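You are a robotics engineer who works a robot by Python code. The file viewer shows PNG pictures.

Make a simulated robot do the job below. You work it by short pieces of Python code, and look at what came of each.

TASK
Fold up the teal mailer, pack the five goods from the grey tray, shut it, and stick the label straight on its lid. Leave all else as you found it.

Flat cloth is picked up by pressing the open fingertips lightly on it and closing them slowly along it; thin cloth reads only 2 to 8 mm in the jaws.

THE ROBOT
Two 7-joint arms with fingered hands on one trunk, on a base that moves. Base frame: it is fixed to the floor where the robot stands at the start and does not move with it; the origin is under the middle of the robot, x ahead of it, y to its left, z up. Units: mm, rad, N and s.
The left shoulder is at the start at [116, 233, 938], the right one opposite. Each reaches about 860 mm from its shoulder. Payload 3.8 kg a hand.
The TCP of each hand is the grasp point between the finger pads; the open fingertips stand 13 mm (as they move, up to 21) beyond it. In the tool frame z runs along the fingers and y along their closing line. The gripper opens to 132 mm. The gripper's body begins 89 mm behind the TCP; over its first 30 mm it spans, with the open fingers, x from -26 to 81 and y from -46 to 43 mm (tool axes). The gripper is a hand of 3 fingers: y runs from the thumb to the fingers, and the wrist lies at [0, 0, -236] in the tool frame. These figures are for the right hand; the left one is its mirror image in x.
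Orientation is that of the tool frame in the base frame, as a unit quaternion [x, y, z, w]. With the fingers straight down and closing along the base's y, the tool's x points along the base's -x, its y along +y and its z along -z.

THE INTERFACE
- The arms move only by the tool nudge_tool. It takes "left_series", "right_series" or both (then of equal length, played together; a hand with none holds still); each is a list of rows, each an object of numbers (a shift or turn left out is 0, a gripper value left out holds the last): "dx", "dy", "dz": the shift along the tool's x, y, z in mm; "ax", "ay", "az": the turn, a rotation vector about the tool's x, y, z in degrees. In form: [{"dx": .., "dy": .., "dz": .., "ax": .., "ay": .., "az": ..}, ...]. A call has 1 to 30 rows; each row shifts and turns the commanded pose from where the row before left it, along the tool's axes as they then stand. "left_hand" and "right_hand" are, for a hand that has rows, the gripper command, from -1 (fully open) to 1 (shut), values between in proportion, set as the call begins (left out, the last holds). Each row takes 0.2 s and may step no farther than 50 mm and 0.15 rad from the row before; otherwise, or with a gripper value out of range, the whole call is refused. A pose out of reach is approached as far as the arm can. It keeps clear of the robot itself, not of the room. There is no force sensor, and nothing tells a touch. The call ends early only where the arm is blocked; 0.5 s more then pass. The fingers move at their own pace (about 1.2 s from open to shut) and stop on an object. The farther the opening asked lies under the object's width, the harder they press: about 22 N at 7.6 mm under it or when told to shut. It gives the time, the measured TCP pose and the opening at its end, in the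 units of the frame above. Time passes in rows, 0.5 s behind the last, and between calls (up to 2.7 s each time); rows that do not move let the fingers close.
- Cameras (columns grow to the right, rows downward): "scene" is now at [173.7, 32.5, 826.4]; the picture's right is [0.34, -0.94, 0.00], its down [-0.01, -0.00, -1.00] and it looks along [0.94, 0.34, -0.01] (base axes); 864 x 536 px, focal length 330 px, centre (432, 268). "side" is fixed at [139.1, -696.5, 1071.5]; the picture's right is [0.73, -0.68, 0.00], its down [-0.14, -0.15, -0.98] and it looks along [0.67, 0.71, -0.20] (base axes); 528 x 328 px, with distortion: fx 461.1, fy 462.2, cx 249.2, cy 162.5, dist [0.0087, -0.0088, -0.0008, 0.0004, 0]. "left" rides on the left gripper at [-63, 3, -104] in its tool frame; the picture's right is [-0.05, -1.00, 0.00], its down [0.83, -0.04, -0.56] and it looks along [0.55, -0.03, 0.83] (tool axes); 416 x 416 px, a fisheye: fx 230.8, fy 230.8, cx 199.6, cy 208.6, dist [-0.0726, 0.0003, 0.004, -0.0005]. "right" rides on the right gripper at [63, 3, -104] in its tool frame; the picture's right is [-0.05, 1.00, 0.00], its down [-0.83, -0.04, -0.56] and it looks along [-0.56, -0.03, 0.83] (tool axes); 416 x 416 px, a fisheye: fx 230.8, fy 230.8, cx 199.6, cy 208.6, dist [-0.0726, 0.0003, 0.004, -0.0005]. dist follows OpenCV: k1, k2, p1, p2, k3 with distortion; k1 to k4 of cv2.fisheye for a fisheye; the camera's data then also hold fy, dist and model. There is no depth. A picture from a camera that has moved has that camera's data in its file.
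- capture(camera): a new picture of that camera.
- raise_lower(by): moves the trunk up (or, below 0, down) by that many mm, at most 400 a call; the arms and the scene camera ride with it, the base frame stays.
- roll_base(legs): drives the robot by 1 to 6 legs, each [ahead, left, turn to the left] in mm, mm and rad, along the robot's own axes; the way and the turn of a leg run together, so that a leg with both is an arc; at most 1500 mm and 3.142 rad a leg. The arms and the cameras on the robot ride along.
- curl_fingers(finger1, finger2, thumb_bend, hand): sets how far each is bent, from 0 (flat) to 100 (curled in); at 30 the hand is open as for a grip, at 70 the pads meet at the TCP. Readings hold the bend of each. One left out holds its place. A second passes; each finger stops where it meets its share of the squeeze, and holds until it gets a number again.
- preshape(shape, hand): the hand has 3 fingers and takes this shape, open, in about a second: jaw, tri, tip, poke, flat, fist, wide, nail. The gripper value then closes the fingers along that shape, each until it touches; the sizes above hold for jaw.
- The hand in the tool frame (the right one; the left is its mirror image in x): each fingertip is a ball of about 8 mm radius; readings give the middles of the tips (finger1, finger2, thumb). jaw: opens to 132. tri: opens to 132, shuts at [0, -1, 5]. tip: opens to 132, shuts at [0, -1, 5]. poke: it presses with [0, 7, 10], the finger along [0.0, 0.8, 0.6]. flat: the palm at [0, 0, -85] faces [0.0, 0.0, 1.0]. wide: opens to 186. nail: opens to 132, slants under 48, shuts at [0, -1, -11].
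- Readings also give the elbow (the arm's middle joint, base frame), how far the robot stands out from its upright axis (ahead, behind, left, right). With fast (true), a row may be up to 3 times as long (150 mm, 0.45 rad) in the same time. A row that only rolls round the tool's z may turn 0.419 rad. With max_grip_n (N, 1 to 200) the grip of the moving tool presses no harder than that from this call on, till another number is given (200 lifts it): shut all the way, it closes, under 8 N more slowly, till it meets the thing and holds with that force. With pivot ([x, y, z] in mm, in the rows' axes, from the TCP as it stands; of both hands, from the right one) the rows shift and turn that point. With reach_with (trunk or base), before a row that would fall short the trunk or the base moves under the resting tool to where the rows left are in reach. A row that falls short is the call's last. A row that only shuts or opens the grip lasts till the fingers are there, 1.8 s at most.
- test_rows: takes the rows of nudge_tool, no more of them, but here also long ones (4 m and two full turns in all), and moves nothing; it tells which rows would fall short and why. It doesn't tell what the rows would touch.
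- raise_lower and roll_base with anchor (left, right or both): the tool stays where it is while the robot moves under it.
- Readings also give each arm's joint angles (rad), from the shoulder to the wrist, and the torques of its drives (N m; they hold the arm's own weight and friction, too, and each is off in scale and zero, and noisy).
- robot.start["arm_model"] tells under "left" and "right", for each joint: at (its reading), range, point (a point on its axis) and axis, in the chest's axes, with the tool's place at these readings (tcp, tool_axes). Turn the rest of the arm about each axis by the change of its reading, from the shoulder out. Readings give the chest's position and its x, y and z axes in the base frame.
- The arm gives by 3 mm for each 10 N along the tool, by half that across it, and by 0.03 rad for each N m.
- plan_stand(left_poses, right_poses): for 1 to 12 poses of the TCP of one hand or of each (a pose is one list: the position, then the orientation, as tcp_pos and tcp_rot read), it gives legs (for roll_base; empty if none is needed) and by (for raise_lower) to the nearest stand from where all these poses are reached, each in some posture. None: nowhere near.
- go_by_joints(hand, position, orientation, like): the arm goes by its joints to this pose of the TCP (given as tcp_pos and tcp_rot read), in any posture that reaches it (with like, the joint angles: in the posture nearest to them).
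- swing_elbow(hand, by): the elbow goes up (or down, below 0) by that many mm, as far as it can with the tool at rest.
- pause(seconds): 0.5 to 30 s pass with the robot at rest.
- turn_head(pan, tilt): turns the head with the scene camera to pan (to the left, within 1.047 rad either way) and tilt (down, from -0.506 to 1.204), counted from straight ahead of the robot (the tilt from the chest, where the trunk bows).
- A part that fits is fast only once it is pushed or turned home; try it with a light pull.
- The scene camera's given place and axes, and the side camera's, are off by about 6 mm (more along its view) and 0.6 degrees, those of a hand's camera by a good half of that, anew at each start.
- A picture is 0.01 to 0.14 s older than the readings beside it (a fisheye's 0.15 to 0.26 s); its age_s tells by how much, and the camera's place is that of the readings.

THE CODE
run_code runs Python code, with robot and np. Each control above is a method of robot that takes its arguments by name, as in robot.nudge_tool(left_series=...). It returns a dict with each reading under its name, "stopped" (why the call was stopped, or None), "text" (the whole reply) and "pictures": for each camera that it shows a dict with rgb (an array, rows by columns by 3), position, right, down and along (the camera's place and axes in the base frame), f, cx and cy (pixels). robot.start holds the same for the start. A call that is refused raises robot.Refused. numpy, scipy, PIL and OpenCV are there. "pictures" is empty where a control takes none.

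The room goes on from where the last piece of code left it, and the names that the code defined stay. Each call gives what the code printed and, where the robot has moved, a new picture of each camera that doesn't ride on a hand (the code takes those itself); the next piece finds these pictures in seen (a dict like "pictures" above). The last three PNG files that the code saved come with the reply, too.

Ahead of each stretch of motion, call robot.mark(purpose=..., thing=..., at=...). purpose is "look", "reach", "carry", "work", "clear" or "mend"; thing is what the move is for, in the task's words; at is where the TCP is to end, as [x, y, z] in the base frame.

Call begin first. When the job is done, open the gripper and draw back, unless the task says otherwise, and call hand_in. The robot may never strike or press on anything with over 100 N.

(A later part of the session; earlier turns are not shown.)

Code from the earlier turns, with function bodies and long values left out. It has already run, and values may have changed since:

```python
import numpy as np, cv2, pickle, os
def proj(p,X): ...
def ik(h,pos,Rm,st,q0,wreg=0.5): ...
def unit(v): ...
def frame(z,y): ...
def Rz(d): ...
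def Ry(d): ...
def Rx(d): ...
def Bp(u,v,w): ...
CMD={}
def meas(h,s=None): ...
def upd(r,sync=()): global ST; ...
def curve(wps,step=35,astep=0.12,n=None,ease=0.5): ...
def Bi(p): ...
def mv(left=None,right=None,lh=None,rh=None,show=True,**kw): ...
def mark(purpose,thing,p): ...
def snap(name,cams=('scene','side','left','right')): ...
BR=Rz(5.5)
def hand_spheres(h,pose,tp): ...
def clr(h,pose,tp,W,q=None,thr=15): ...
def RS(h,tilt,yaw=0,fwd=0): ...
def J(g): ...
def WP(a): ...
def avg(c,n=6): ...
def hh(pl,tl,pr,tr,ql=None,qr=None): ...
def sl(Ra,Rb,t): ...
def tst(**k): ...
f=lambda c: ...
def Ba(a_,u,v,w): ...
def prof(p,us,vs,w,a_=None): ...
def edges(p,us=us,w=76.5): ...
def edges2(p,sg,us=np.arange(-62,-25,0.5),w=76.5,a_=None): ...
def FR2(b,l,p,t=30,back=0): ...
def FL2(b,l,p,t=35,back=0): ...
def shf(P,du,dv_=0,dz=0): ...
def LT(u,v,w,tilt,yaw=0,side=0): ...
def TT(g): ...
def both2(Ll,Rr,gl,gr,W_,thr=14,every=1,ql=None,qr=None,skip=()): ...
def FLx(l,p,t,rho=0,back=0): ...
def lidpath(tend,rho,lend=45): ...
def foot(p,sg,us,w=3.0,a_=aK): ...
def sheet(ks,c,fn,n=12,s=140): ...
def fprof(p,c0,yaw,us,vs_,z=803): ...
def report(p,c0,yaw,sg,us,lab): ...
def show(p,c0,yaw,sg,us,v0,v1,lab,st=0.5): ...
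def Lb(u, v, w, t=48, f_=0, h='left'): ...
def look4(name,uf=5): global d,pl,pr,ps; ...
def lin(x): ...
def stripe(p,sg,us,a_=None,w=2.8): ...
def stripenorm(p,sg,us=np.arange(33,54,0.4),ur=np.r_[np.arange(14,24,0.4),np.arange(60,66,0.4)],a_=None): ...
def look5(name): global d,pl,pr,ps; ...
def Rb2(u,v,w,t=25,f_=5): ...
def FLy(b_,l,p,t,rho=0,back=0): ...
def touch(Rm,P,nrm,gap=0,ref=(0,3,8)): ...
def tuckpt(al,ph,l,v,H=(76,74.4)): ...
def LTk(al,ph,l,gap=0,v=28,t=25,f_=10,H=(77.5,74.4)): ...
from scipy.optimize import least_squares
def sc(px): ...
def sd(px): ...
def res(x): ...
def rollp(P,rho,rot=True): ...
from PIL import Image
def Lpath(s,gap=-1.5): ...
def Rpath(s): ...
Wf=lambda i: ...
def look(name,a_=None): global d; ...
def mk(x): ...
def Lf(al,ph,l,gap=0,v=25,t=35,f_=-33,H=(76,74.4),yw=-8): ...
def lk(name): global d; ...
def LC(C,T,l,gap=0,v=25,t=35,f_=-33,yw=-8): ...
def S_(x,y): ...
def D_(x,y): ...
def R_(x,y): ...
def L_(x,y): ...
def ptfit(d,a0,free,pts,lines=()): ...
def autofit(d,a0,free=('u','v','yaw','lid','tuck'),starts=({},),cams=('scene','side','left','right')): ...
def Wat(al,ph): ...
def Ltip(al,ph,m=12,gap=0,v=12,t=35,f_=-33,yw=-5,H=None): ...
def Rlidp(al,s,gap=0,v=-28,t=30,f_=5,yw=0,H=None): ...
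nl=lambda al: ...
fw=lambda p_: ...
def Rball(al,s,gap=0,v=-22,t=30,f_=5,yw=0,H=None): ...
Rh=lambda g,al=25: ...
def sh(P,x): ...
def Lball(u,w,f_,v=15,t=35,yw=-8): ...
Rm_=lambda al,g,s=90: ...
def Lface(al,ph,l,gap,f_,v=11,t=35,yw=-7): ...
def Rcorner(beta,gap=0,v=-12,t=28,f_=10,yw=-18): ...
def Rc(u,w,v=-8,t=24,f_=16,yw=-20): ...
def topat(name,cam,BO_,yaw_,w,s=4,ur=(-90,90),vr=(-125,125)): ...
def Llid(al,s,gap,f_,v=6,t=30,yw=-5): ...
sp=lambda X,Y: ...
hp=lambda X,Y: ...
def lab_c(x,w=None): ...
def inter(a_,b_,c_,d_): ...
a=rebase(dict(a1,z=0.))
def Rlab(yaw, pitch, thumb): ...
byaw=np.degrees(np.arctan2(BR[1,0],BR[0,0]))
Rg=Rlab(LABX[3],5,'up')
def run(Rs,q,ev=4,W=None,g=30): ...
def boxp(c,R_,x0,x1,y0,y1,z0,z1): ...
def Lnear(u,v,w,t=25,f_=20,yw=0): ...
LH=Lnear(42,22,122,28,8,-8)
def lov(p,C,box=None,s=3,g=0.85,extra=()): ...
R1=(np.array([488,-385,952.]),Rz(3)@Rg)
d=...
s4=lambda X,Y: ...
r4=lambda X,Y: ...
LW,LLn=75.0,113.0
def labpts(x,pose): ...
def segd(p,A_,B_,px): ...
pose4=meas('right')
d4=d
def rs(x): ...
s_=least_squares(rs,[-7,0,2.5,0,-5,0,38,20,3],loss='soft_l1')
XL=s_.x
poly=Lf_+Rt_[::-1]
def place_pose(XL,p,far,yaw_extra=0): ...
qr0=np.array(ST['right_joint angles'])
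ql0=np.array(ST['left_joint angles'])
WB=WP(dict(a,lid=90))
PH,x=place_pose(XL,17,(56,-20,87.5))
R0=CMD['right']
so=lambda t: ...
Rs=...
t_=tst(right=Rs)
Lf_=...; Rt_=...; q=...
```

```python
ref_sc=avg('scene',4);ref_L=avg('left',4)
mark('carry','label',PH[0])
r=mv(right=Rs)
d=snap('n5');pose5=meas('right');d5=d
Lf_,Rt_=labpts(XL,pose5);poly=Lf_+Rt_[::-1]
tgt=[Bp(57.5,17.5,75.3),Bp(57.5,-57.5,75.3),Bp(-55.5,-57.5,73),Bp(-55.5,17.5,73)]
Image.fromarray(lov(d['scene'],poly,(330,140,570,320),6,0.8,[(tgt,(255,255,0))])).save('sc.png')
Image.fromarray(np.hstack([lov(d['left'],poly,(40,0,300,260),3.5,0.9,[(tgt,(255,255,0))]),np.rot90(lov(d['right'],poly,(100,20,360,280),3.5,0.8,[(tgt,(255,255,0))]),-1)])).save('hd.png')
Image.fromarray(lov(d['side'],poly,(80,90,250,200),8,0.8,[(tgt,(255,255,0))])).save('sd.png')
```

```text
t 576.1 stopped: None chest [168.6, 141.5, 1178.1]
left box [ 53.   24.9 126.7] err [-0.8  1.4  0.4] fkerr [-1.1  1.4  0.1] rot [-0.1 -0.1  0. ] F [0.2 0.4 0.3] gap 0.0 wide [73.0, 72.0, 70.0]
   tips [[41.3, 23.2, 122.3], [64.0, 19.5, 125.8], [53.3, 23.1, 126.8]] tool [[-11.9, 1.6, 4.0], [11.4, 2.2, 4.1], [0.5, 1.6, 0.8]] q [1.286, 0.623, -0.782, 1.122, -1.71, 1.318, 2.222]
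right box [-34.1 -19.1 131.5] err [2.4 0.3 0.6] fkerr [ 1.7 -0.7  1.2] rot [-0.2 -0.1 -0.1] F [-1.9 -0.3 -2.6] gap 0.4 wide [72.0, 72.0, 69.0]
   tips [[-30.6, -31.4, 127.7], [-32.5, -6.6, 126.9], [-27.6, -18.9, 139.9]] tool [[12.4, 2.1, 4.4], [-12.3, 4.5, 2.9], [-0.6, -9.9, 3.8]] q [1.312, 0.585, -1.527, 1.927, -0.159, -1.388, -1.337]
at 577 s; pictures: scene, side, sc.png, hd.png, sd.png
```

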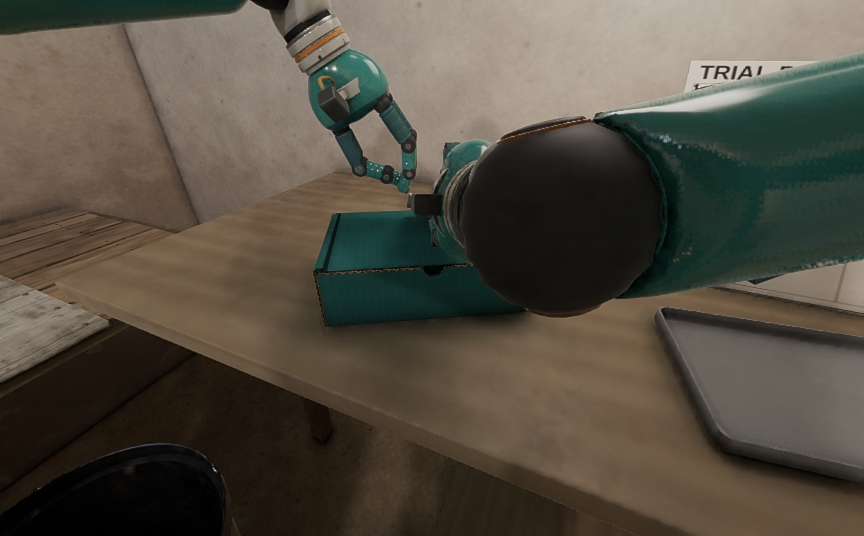

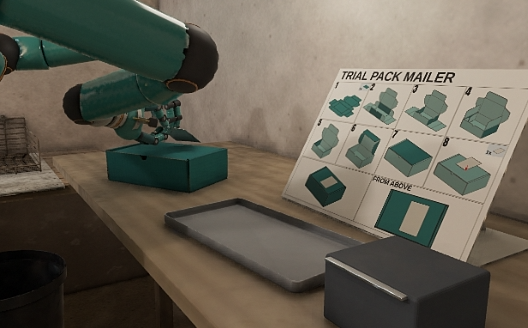

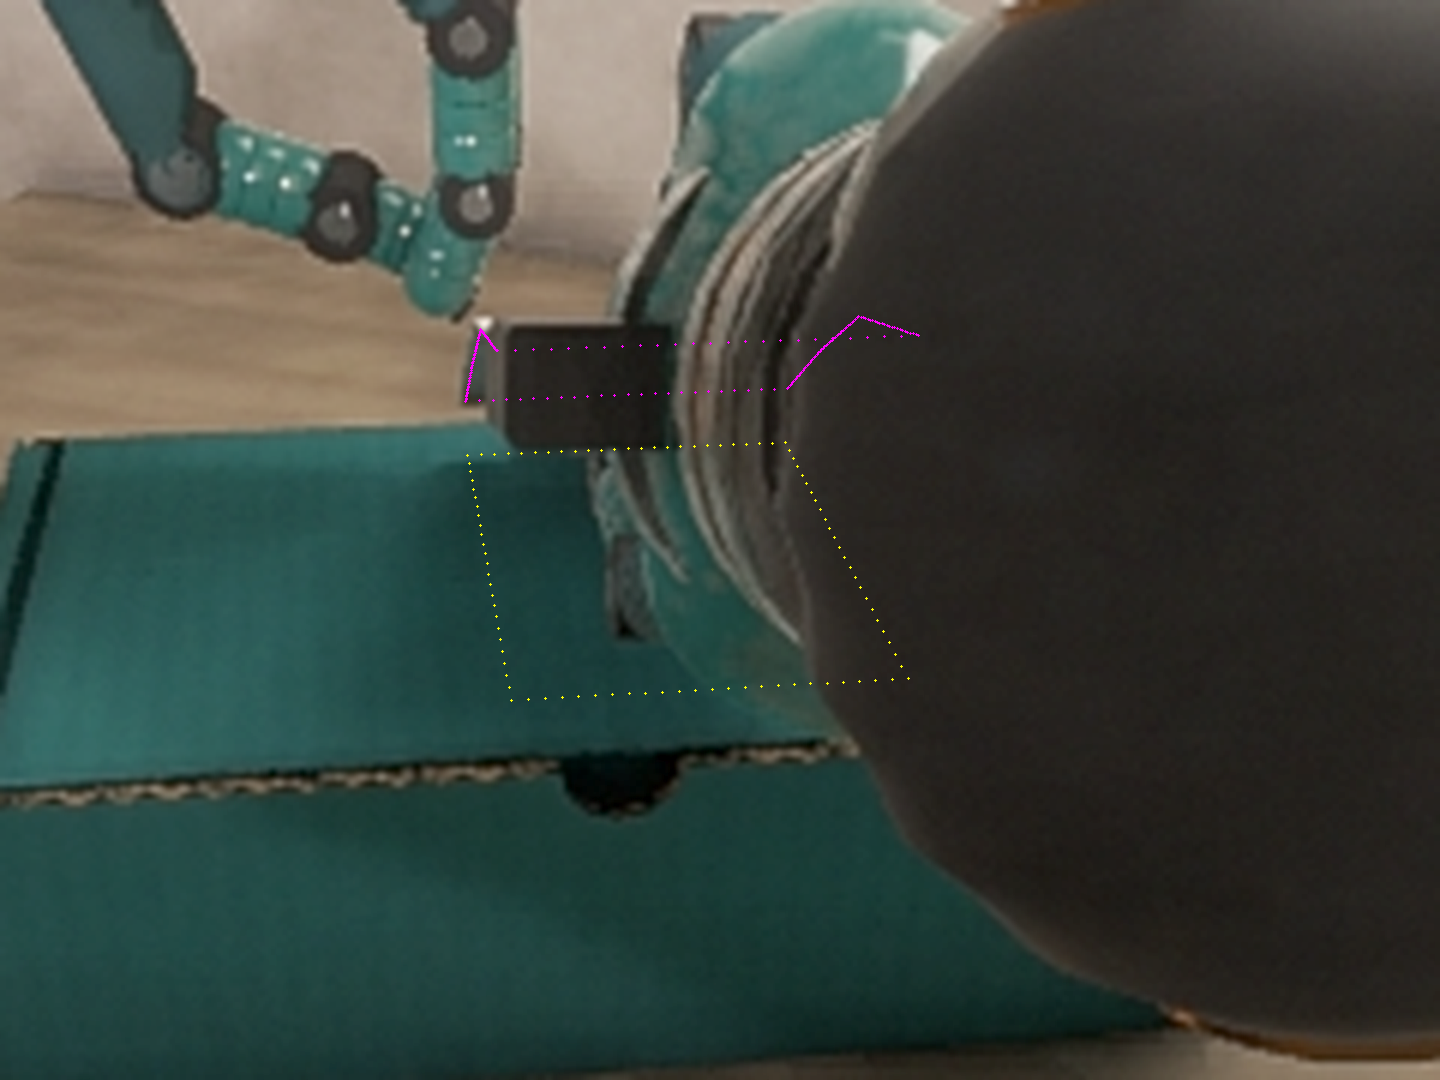

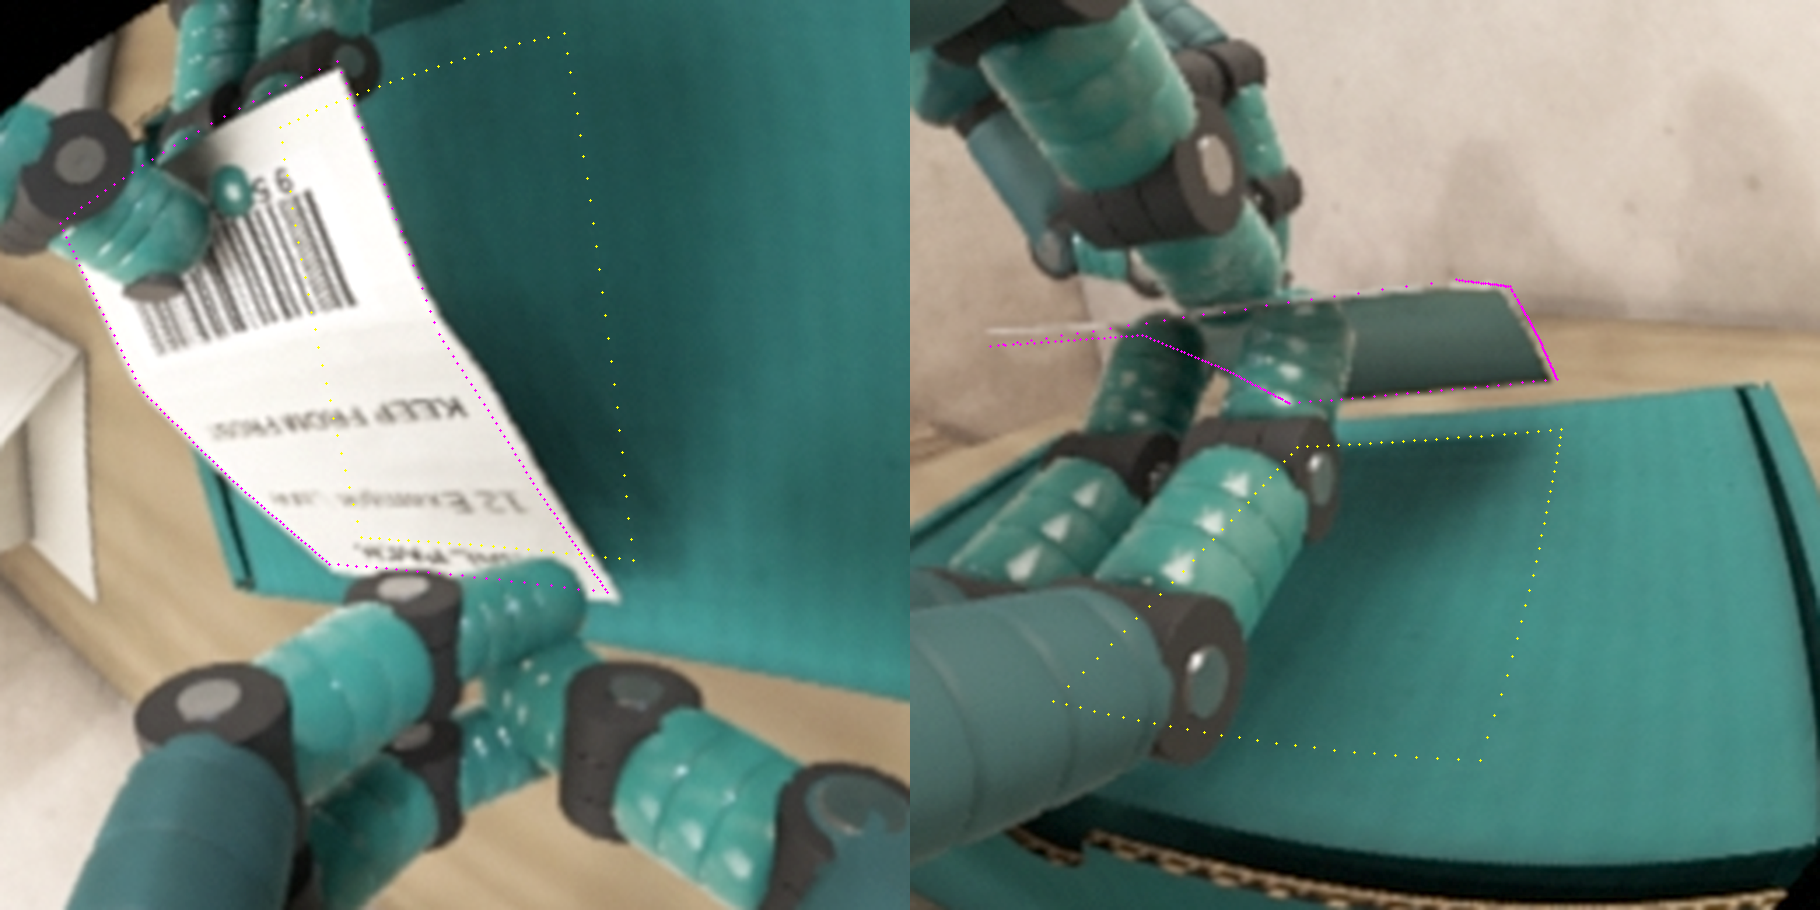

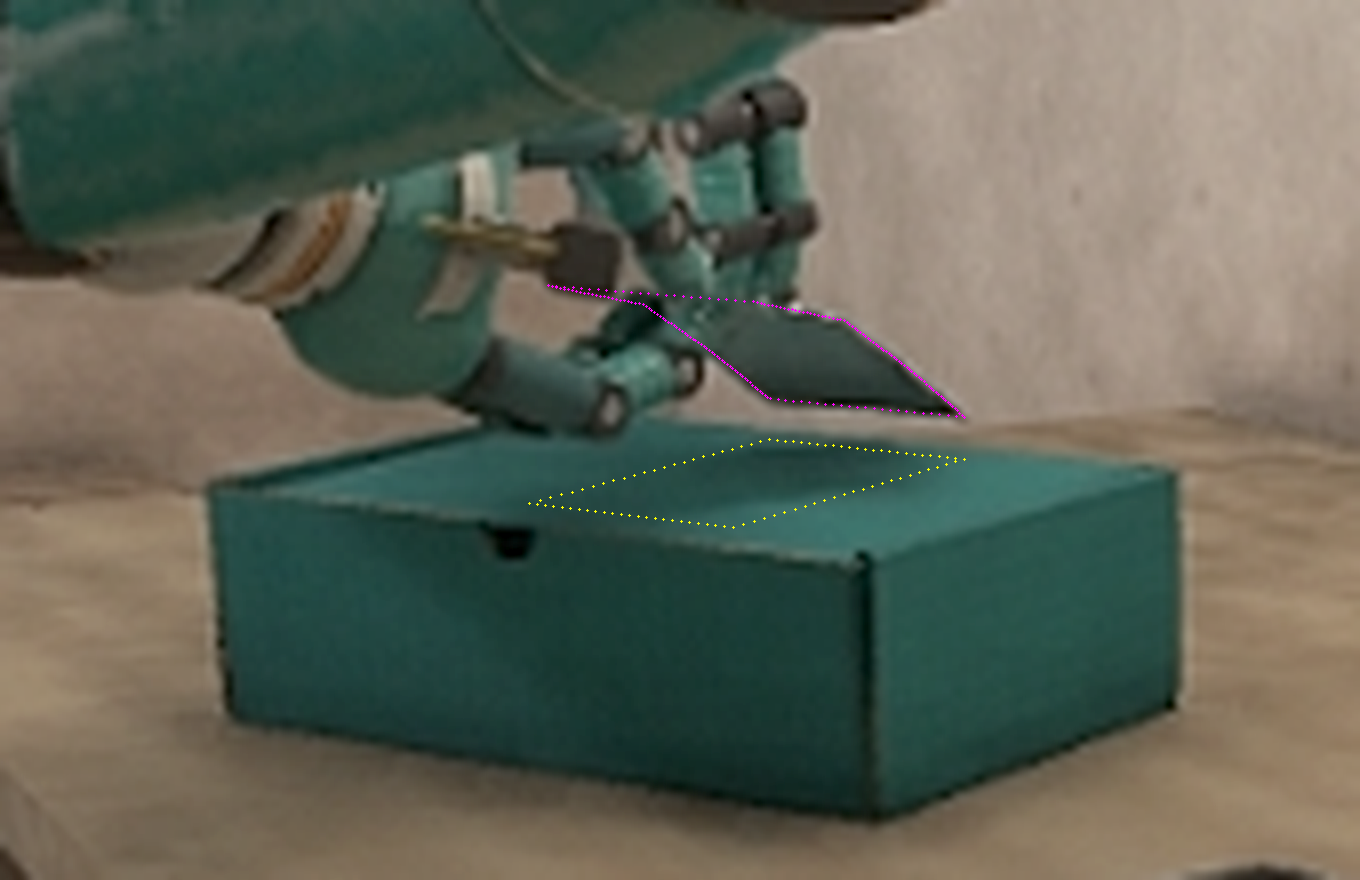

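```python
import inspect
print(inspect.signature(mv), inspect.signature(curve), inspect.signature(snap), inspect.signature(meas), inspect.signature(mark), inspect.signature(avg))
d=snap('p0')
pose=meas('right')
print(pose)
Lf_,Rt_=labpts(XL,pose)
poly=Lf_+Rt_[::-1]
print([Bi(p).round(1) for p in poly])
print([Bi(p).round(1) for p in tgt])
Image.fromarray(lov(d['left'],poly,None,3,0.85,[(tgt,(0,255,0))])).save('a.png')
Image.fromarray(lov(d['right'],poly,None,3,0.85,[(tgt,(0,255,0))])).save('b.png')
Image.fromarray(lov(d['side'],poly,(130,80,330,220),6,0.85,[(tgt,(0,255,0))])).save('c.png')
```

```text
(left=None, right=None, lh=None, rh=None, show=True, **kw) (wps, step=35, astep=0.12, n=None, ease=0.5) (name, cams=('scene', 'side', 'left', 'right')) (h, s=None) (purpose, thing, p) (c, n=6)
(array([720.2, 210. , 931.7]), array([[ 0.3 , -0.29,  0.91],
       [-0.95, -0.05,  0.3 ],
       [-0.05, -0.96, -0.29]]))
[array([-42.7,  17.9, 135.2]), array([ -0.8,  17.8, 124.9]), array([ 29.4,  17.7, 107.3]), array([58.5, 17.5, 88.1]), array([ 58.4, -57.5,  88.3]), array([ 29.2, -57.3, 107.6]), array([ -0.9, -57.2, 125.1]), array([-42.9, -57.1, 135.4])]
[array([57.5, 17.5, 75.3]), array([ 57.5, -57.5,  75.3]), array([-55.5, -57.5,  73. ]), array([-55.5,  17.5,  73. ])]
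at 579 s; pictures: a.png, b.png, c.png
```

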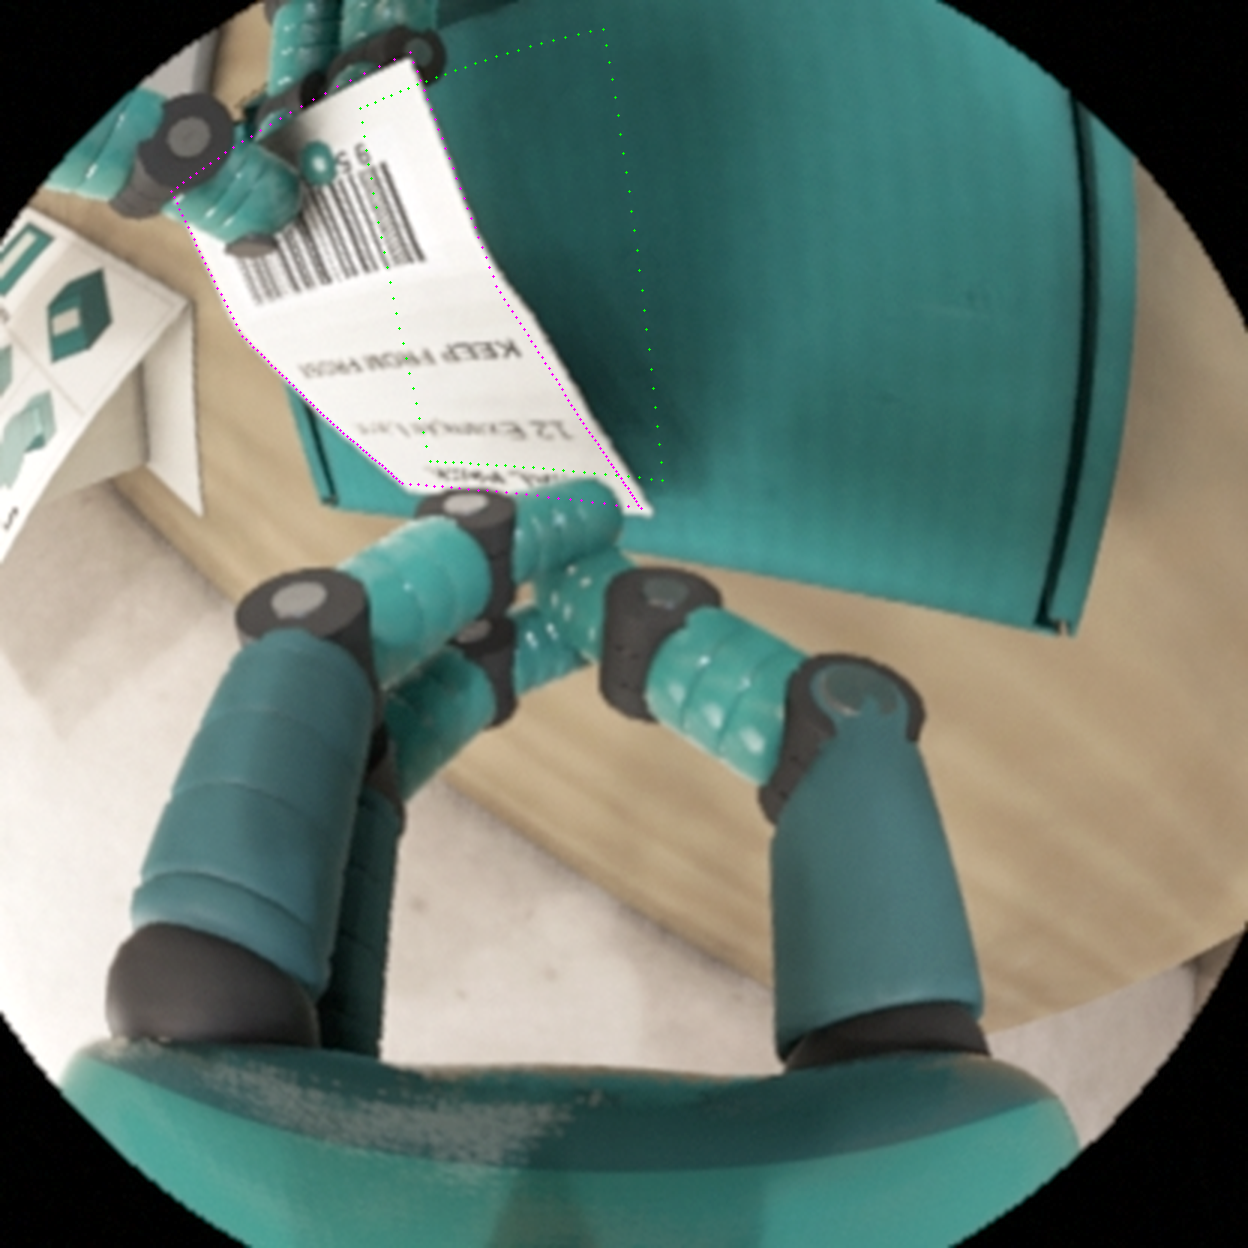

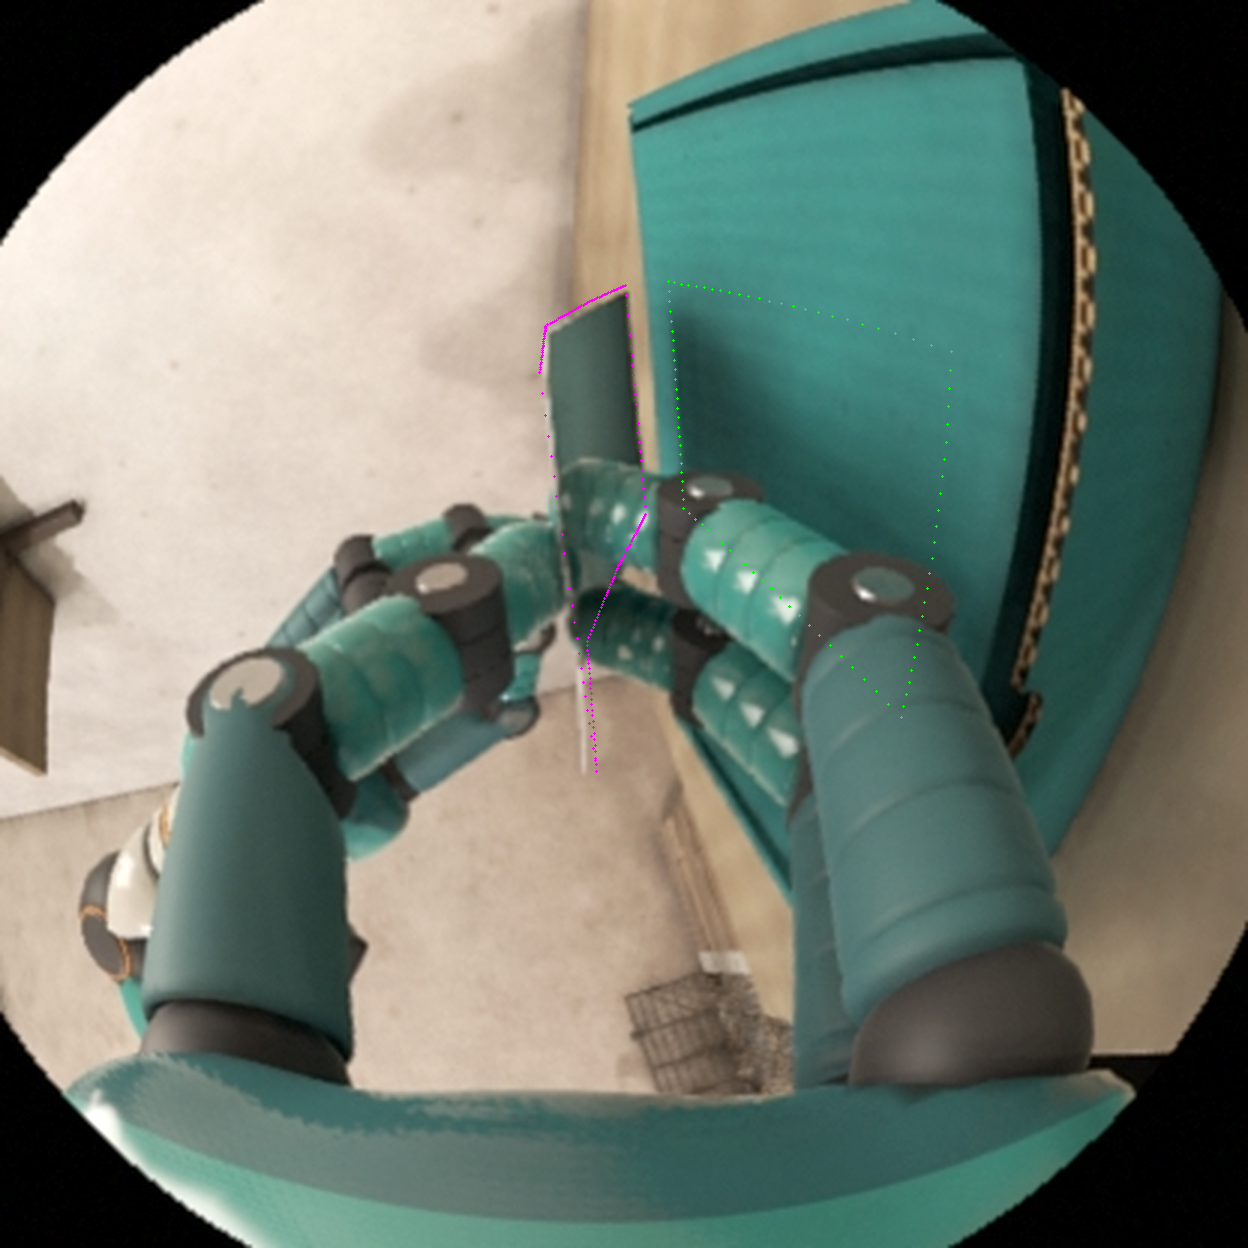

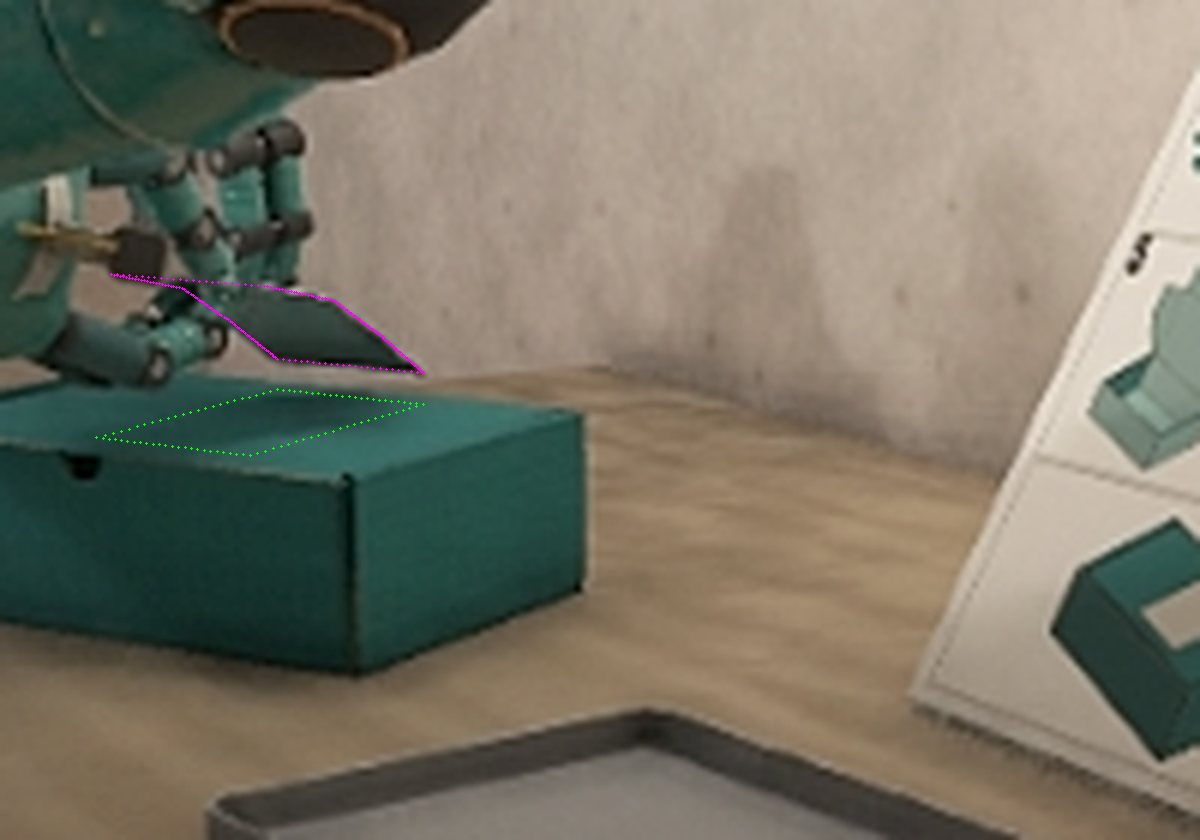

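```python
pl=dict(d['left']);pl['rgb']=avg('left',8) if isinstance(avg('left',1),np.ndarray) else avg('left',8)['rgb']
pr=dict(d['right']);pr['rgb']=avg('right',8) if isinstance(avg('right',1),np.ndarray) else avg('right',8)['rgb']
print(type(WB), list(WB.keys()) if isinstance(WB,dict) else len(WB))
for k,v in WB.items():
    if 'lid' in k.lower() or 'back' in k.lower(): print(k,[Bi(p).round(1) for p in v])
print(a)
lidp=[v for k,v in WB.items() if k.lower()=='lid']
Image.fromarray(lov(pl,poly,(40,0,260,200),6,1.0)).save('a.png')
if lidp: 
    Image.fromarray(lov(pl,list(lidp[0]),None,3,0.85)).save('b.png')
    Image.fromarray(lov(pr,list(lidp[0]),None,3,0.85)).save('c.png')
```

```text
<class 'dict'> ['base', 'f', 'efl', 'efr', 'b', 'ebl', 'ebr', 'lid', 'tuck', 'dl', 'dr', 'ol', 'sl', 'il', 'or', 'sr', 'ir', 'card', 'tray']
lid [array([  74.7, -109. ,   74.6]), array([ -76.3, -109. ,   71.2]), array([-76.3, 109. ,  71.2]), array([ 74.7, 109. ,  74.6]), array([  74.7, -109. ,   74.6])]
{'f': 87.7361968282821, 'u': 0.0, 'yaw': 0.0, 'v': 0.0, 'efl': 90, 'efr': 90.0, 'b': 91.28464243211718, 'lid': 91.98150338694235, 'ebr': 90.0, 'or': 90, 'sr': 90, 'roll': 0, 'z': 0.0, 'ir': 90, 'ebl': 90, 'ol': 90, 'pitch': 0, 'sl': 90, 'il': 90, 'dl': 88, 'dr': 92, 'tuck': 87}
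at 583 s; pictures: a.png, b.png, c.png
```

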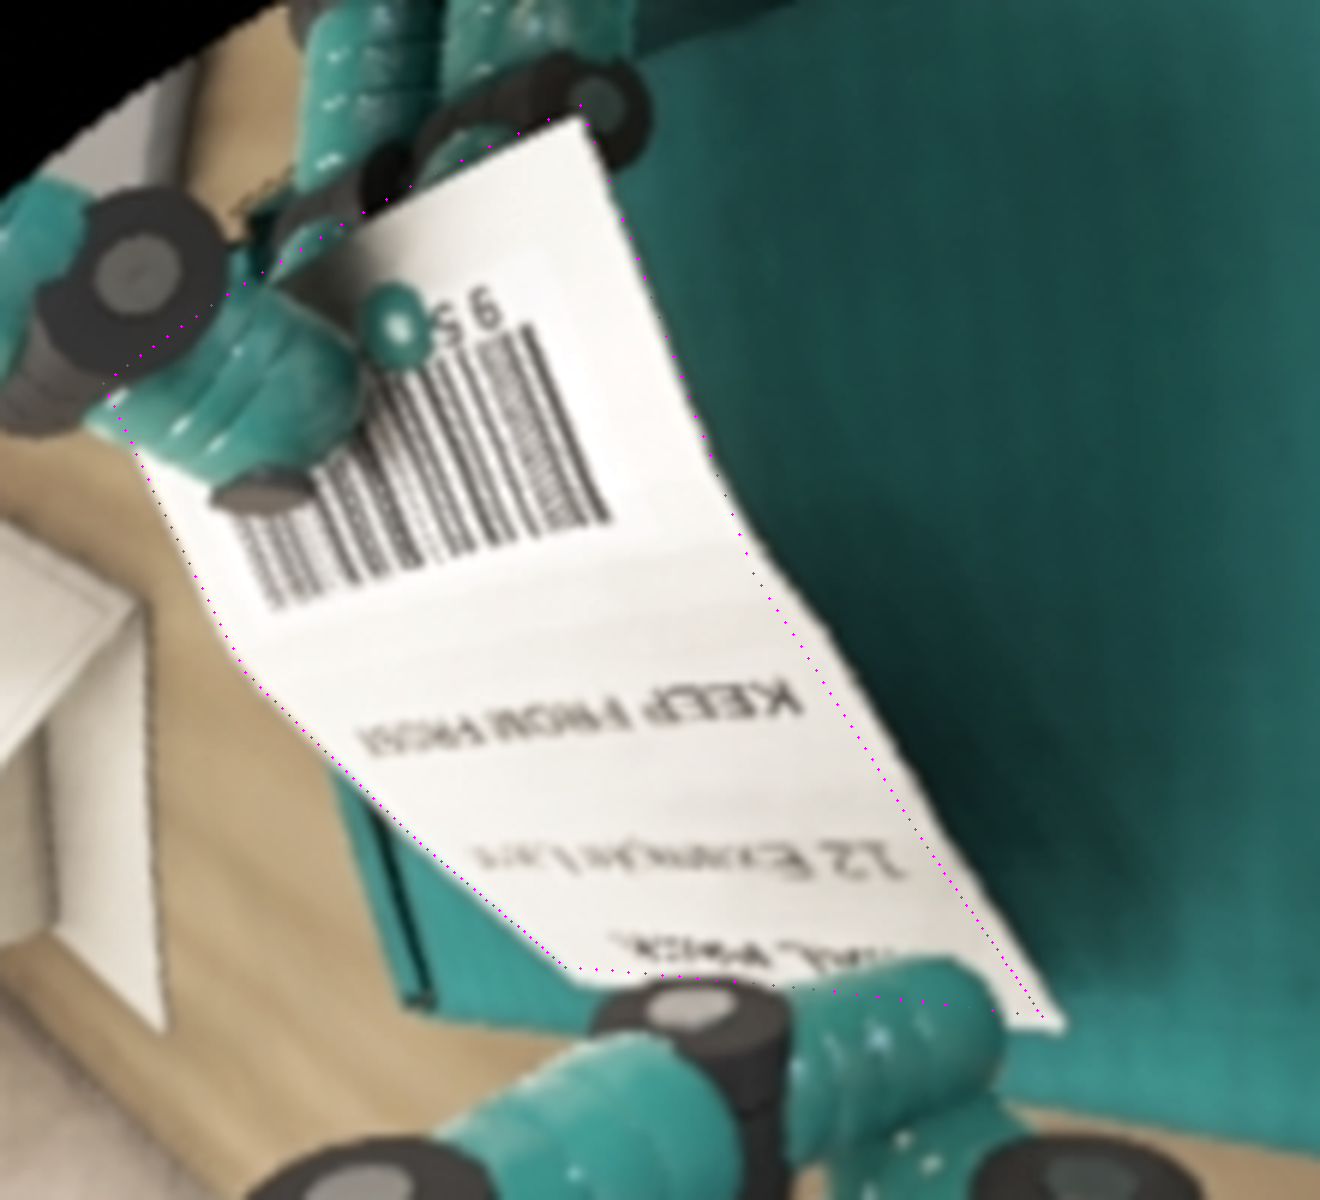

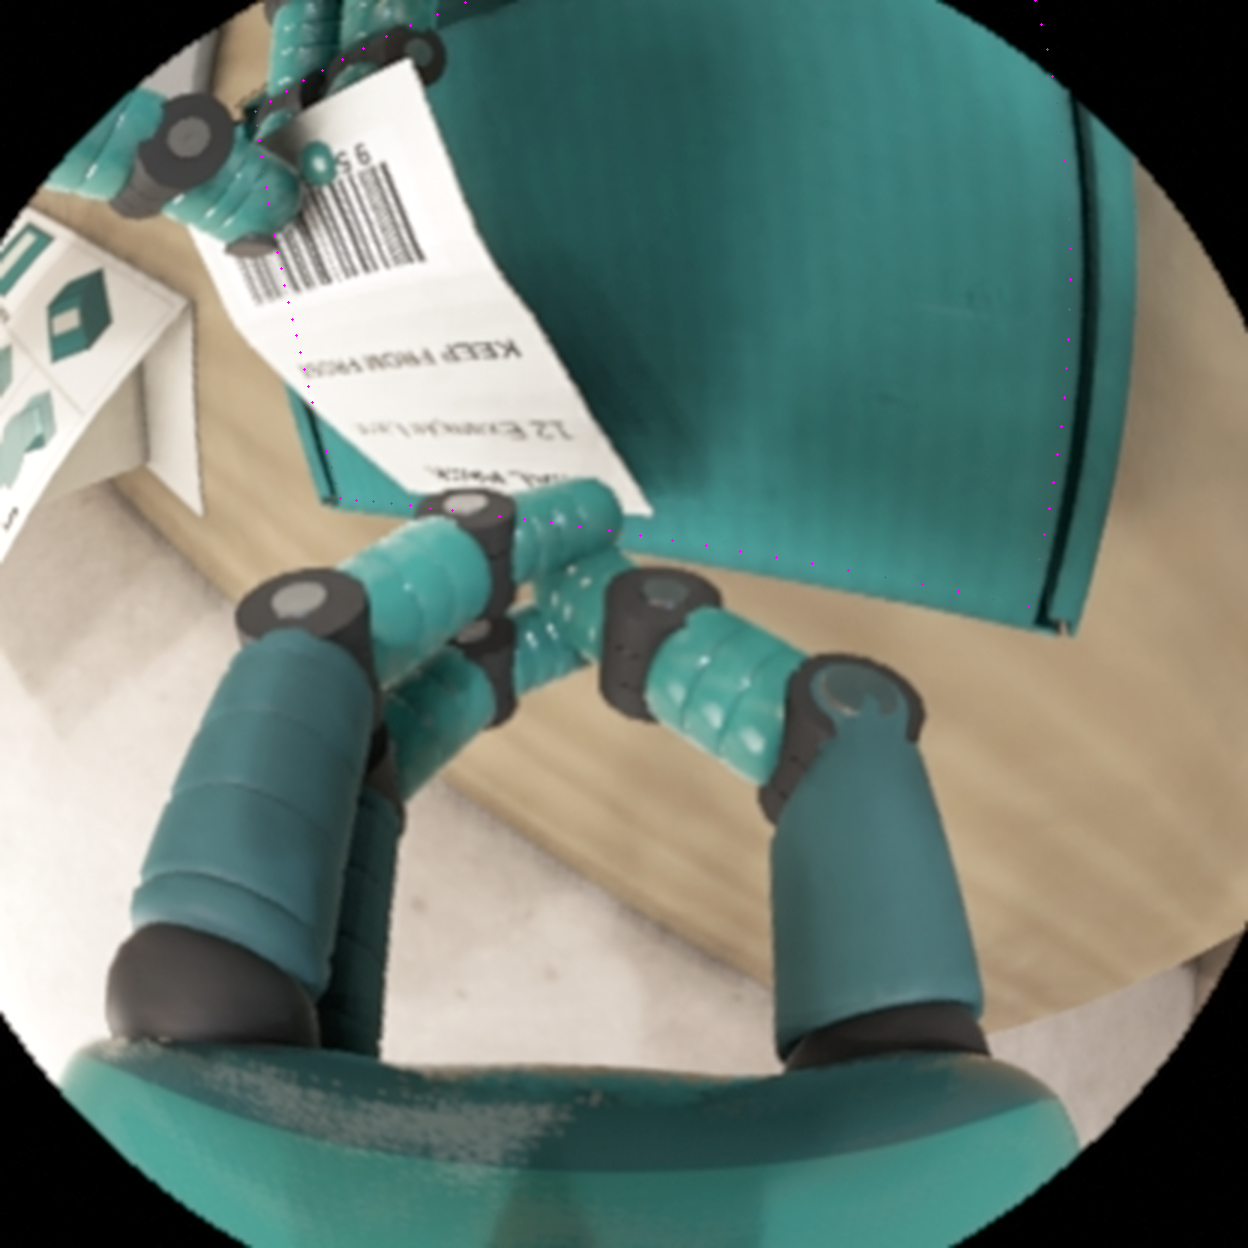

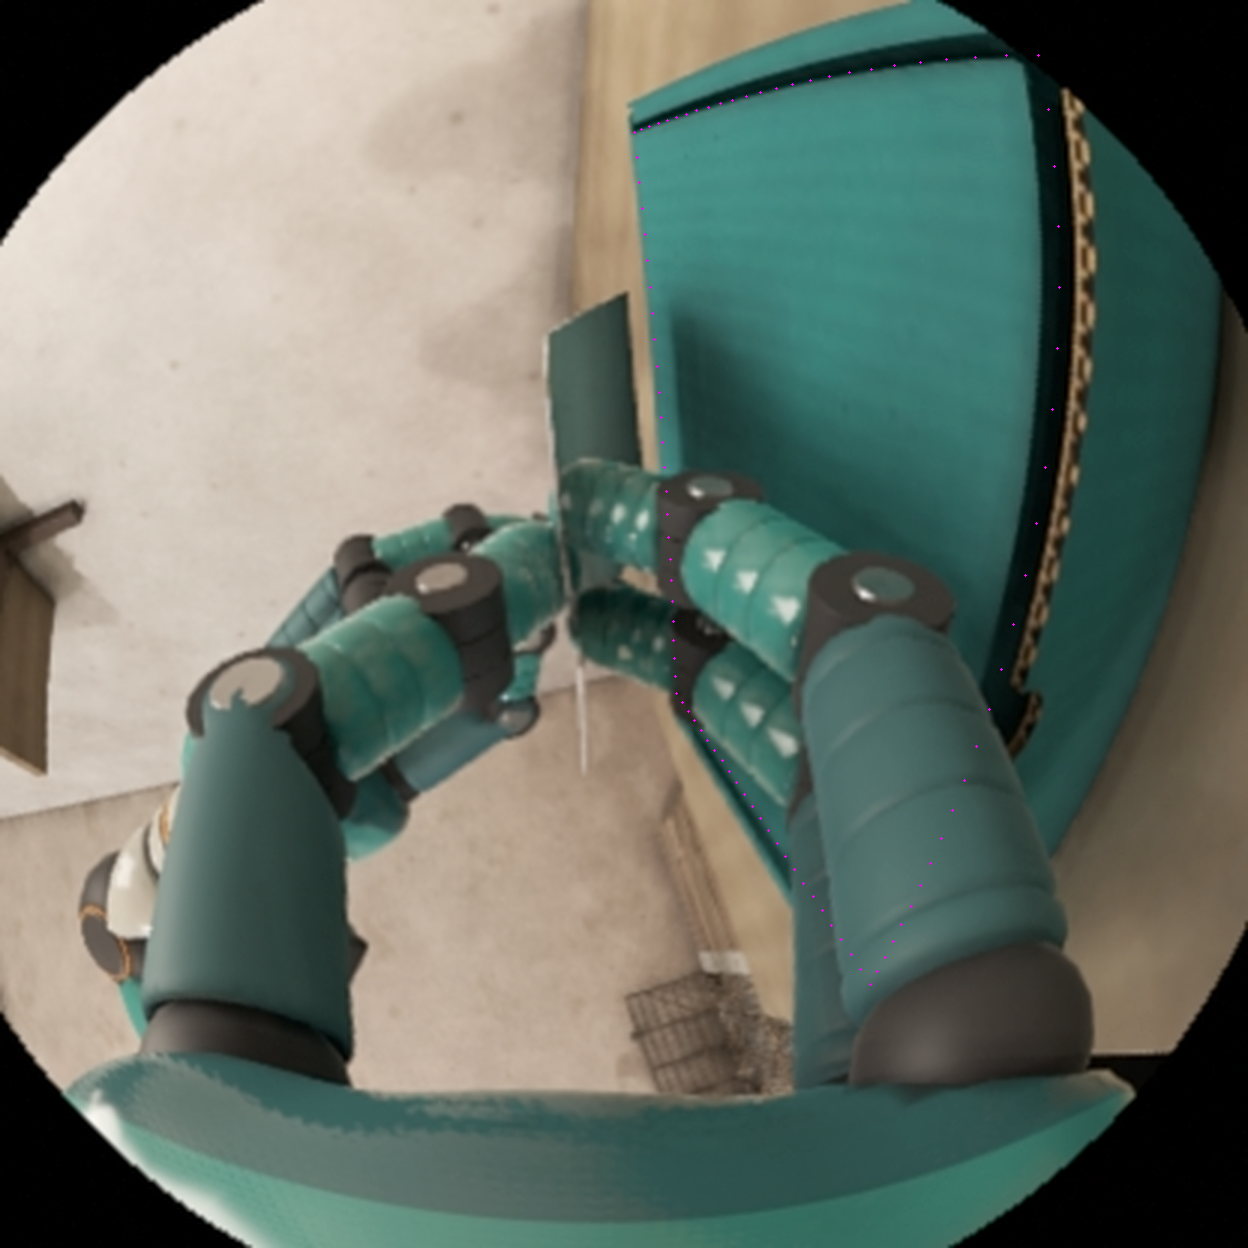

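```python
PD=sh(PH,[-1.3,-0.4,-12.8])
print(Bi(PD[0]))
off=(pose[0]-PH[0])
Lf_,Rt_=labpts(XL,(PD[0]+off,pose[1]))
print([Bi(p).round(1) for p in Lf_])
WL=dict(WB)
for i in range(3): WL['lab%d'%i]=np.array([Lf_[i],Lf_[i+1],Rt_[i+1],Rt_[i],Lf_[i]])
print(type(WB['lid']),np.array(WB['lid']).shape)
for w in [96,93,90,83.5]:
    P=Lnear(50,-21.5,w,28,8,-8)
    S=hand_spheres('left',P,TT(0))
    B=np.array([Bi(s[:3]) for s in S]);lo=B[:,2]-S[:,3]
    print(w,clr('left',P,TT(0),WL,None,12),[(int(i),B[i].round(1),round(S[i,3],1)) for i in np.argsort(lo)[:4]])
for g in [0,8,14,20]:
    print(g,clr('right',PD,TT(g),WB,None,20))
L1=Lnear(50,-21.5,94,28,8,-8)
Ls=curve([LH,Lnear(50,-10,112,28,8,-8),L1],n=7) 
Rs=curve([PH,PD],n=7)
print(len(Ls),len(Rs))
def Wi(i):
    Lf_,Rt_=labpts(XL,(Rs[i][0]+off,pose[1]));W=dict(WB)
    for k in range(3): W['lab%d'%k]=np.array([Lf_[k],Lf_[k+1],Rt_[k+1],Rt_[k],Lf_[k]])
    return W
both2(Ls,Rs,0,0,Wi,thr=20)
```

```text
[-37.75 -19.85 118.1 ]
[array([-44. ,  17.5, 122.4]), array([ -2.1,  17.4, 112.1]), array([28.1, 17.3, 94.5]), array([57.2, 17.1, 75.3])]
<class 'numpy.ndarray'> (5, 3)
96 {'b': (np.float64(11.2), 'th.14'), 'lid': (np.float64(8.3), 'th.14'), 'lab1': (np.float64(11.3), 'f2.14'), 'lab2': (np.float64(4.6), 'f2.14')} [(44, array([ 63.7, -14.6,  92.4]), np.float64(8.5)), (43, array([64. , -9.9, 95. ]), np.float64(8.5)), (42, array([64.3, -5.1, 97.5]), np.float64(8.5)), (29, array([ 48.8, -28.1,  98.2]), np.float64(8.5))]
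93 {'b': (np.float64(8.7), 'th.14'), 'lid': (np.float64(5.3), 'th.14'), 'lab1': (np.float64(11.0), 'f2.14'), 'lab2': (np.float64(2.1), 'f2.14')} [(44, array([ 63.7, -14.6,  89.4]), np.float64(8.5)), (43, array([64. , -9.9, 92. ]), np.float64(8.5)), (42, array([64.3, -5.1, 94.5]), np.float64(8.5)), (29, array([ 48.8, -28.1,  95.2]), np.float64(8.5))]
90 {'b': (np.float64(6.4), 'th.14'), 'lid': (np.float64(2.3), 'th.14'), 'lab1': (np.float64(10.4), 'f2.13'), 'lab2': (np.float64(-0.4), 'f2.14')} [(44, array([ 63.7, -14.6,  86.4]), np.float64(8.5)), (43, array([64. , -9.9, 89. ]), np.float64(8.5)), (42, array([64.3, -5.1, 91.5]), np.float64(8.5)), (29, array([ 48.8, -28.1,  92.2]), np.float64(8.5))]
83.5 {'b': (np.float64(2.4), 'th.14'), 'lid': (np.float64(-4.2), 'th.14'), 'lab1': (np.float64(9.5), 'f2.12'), 'lab2': (np.float64(-5.8), 'f2.14')} [(44, array([ 63.7, -14.6,  79.9]), np.float64(8.5)), (43, array([64. , -9.9, 82.5]), np.float64(8.5)), (42, array([64.3, -5.1, 85. ]), np.float64(8.5)), (29, array([ 48.8, -28.1,  85.7]), np.float64(8.5))]
0 {'f': (np.float64(4.9), 'f1.4'), 'lid': (np.float64(8.9), 'f1.4'), 'tuck': (np.float64(8.9), 'f1.4')}
8 {'f': (np.float64(4.7), 'f1.6'), 'lid': (np.float64(8.3), 'f1.6'), 'tuck': (np.float64(8.3), 'f1.6')}
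14 {'f': (np.float64(3.7), 'f1.6'), 'lid': (np.float64(7.4), 'f1.6'), 'tuck': (np.float64(7.4), 'f1.6')}
20 {'f': (np.float64(2.7), 'f1.6'), 'lid': (np.float64(6.5), 'f1.6'), 'tuck': (np.float64(6.5), 'f1.6')}
7 7
0 [ 56.  17. 126.] {'lab1': (12.6, 'f2.14'), 'lab2': (12.5, 'f2.14')} [-1.71  1.31  2.21] 0.0 | [-37. -19. 130.] {'f': (14.4, 'f1.4'), 'lid': (18.1, 'f1.4'), 'tuck': (18.1, 'f1.4'), 'lab0': (-4.1, 'th.14')} [-0.16 -1.39 -1.33] 0.0 hh 56.5
1 [ 58.   9. 124.] {'lab1': (14.4, 'f2.14'), 'lab2': (14.2, 'f2.14')} [-1.71  1.31  2.2 ] 0.0 | [-37. -20. 128.] {'f': (12.8, 'f1.4'), 'lid': (16.6, 'f1.4'), 'tuck': (16.6, 'f1.4'), 'lab0': (-4.1, 'th.14')} [-0.17 -1.39 -1.33] 0.0 hh 56.7
2 [ 61.   0. 121.] {'lab1': (15.5, 'f2.14'), 'lab2': (14.7, 'f2.14')} [-1.72  1.3   2.19] 0.0 | [-37. -20. 126.] {'f': (10.9, 'f1.4'), 'lid': (14.7, 'f1.4'), 'tuck': (14.7, 'f1.4'), 'lab0': (-4.1, 'th.14')} [-0.17 -1.38 -1.33] 0.0 hh 57.3
3 [ 62.  -7. 117.] {'lab1': (15.4, 'f2.14'), 'lab2': (13.9, 'f2.14')} [-1.72  1.29  2.18] 0.0 | [-37. -20. 123.] {'f': (9.0, 'f1.4'), 'lid': (12.9, 'f1.4'), 'tuck': (12.9, 'f1.4'), 'lab0': (-4.1, 'th.14')} [-0.18 -1.38 -1.33] 0.0 hh 57.8
4 [ 62. -13. 111.] {'lid': (19.3, 'th.14'), 'lab1': (13.9, 'f2.14'), 'lab2': (11.2, 'f2.14')} [-1.73  1.28  2.17] 0.0 | [-37. -20. 121.] {'f': (7.2, 'f1.4'), 'lid': (11.2, 'f1.4'), 'tuck': (11.2, 'f1.4'), 'lab0': (-4.1, 'th.14')} [-0.18 -1.38 -1.32] 0.0 hh 57.9
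5 [ 62. -18. 104.] {'b': (14.3, 'th.14'), 'lid': (12.0, 'th.14'), 'lab1': (12.0, 'f2.14'), 'lab2': (6.8, 'f2.14')} [-1.73  1.26  2.16] 0.0 | [-38. -20. 119.] {'f': (5.8, 'f1.4'), 'lid': (9.8, 'f1.4'), 'tuck': (9.8, 'f1.4'), 'lab0': (-4.1, 'th.14')} [-0.19 -1.38 -1.32] 0.0 hh 56.6
6 [ 62. -20.  98.] {'b': (9.5, 'th.14'), 'lid': (6.3, 'th.14'), 'lab1': (11.1, 'f2.14'), 'lab2': (3.0, 'f2.14')} [-1.74  1.25  2.15] 0.0 | [-38. -20. 118.] {'f': (4.9, 'f1.4'), 'lid': (8.9, 'f1.4'), 'tuck': (8.9, 'f1.4'), 'lab0': (-4.1, 'th.14')} [-0.19 -1.38 -1.32] 0.0 hh 53.1
at 583 s; pictures: none, as the robot has not moved
```

```python
for k,v in ST.items():
    if k not in('text','pictures'): print(k,v)
print(TT(0))
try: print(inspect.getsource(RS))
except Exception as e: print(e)
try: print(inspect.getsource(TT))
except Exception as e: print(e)
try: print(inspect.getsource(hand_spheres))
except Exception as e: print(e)
```

```text
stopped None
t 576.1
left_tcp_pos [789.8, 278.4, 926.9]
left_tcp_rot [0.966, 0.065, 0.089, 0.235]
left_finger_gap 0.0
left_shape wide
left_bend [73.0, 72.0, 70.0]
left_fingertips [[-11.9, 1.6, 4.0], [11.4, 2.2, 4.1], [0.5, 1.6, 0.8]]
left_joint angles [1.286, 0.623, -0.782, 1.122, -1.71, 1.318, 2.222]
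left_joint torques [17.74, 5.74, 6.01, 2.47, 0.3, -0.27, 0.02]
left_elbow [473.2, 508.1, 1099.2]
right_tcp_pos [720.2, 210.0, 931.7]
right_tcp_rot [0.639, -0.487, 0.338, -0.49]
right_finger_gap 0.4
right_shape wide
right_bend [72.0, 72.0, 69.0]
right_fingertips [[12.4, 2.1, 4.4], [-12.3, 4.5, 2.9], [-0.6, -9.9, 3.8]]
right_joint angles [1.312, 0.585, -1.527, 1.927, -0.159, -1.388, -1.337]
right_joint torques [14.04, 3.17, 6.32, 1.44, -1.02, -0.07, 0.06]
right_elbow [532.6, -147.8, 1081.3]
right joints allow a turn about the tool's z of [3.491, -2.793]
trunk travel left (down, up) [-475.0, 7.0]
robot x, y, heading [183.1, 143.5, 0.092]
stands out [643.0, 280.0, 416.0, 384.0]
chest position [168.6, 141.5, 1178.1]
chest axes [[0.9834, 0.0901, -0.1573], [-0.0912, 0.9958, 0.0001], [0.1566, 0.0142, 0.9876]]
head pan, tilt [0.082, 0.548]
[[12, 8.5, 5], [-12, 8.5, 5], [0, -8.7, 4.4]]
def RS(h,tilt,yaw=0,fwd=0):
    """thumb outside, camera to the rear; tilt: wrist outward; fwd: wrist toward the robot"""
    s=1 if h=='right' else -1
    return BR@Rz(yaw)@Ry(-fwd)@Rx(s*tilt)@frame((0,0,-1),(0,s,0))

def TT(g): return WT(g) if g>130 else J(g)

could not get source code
at 583 s; pictures: none, as the robot has not moved
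```

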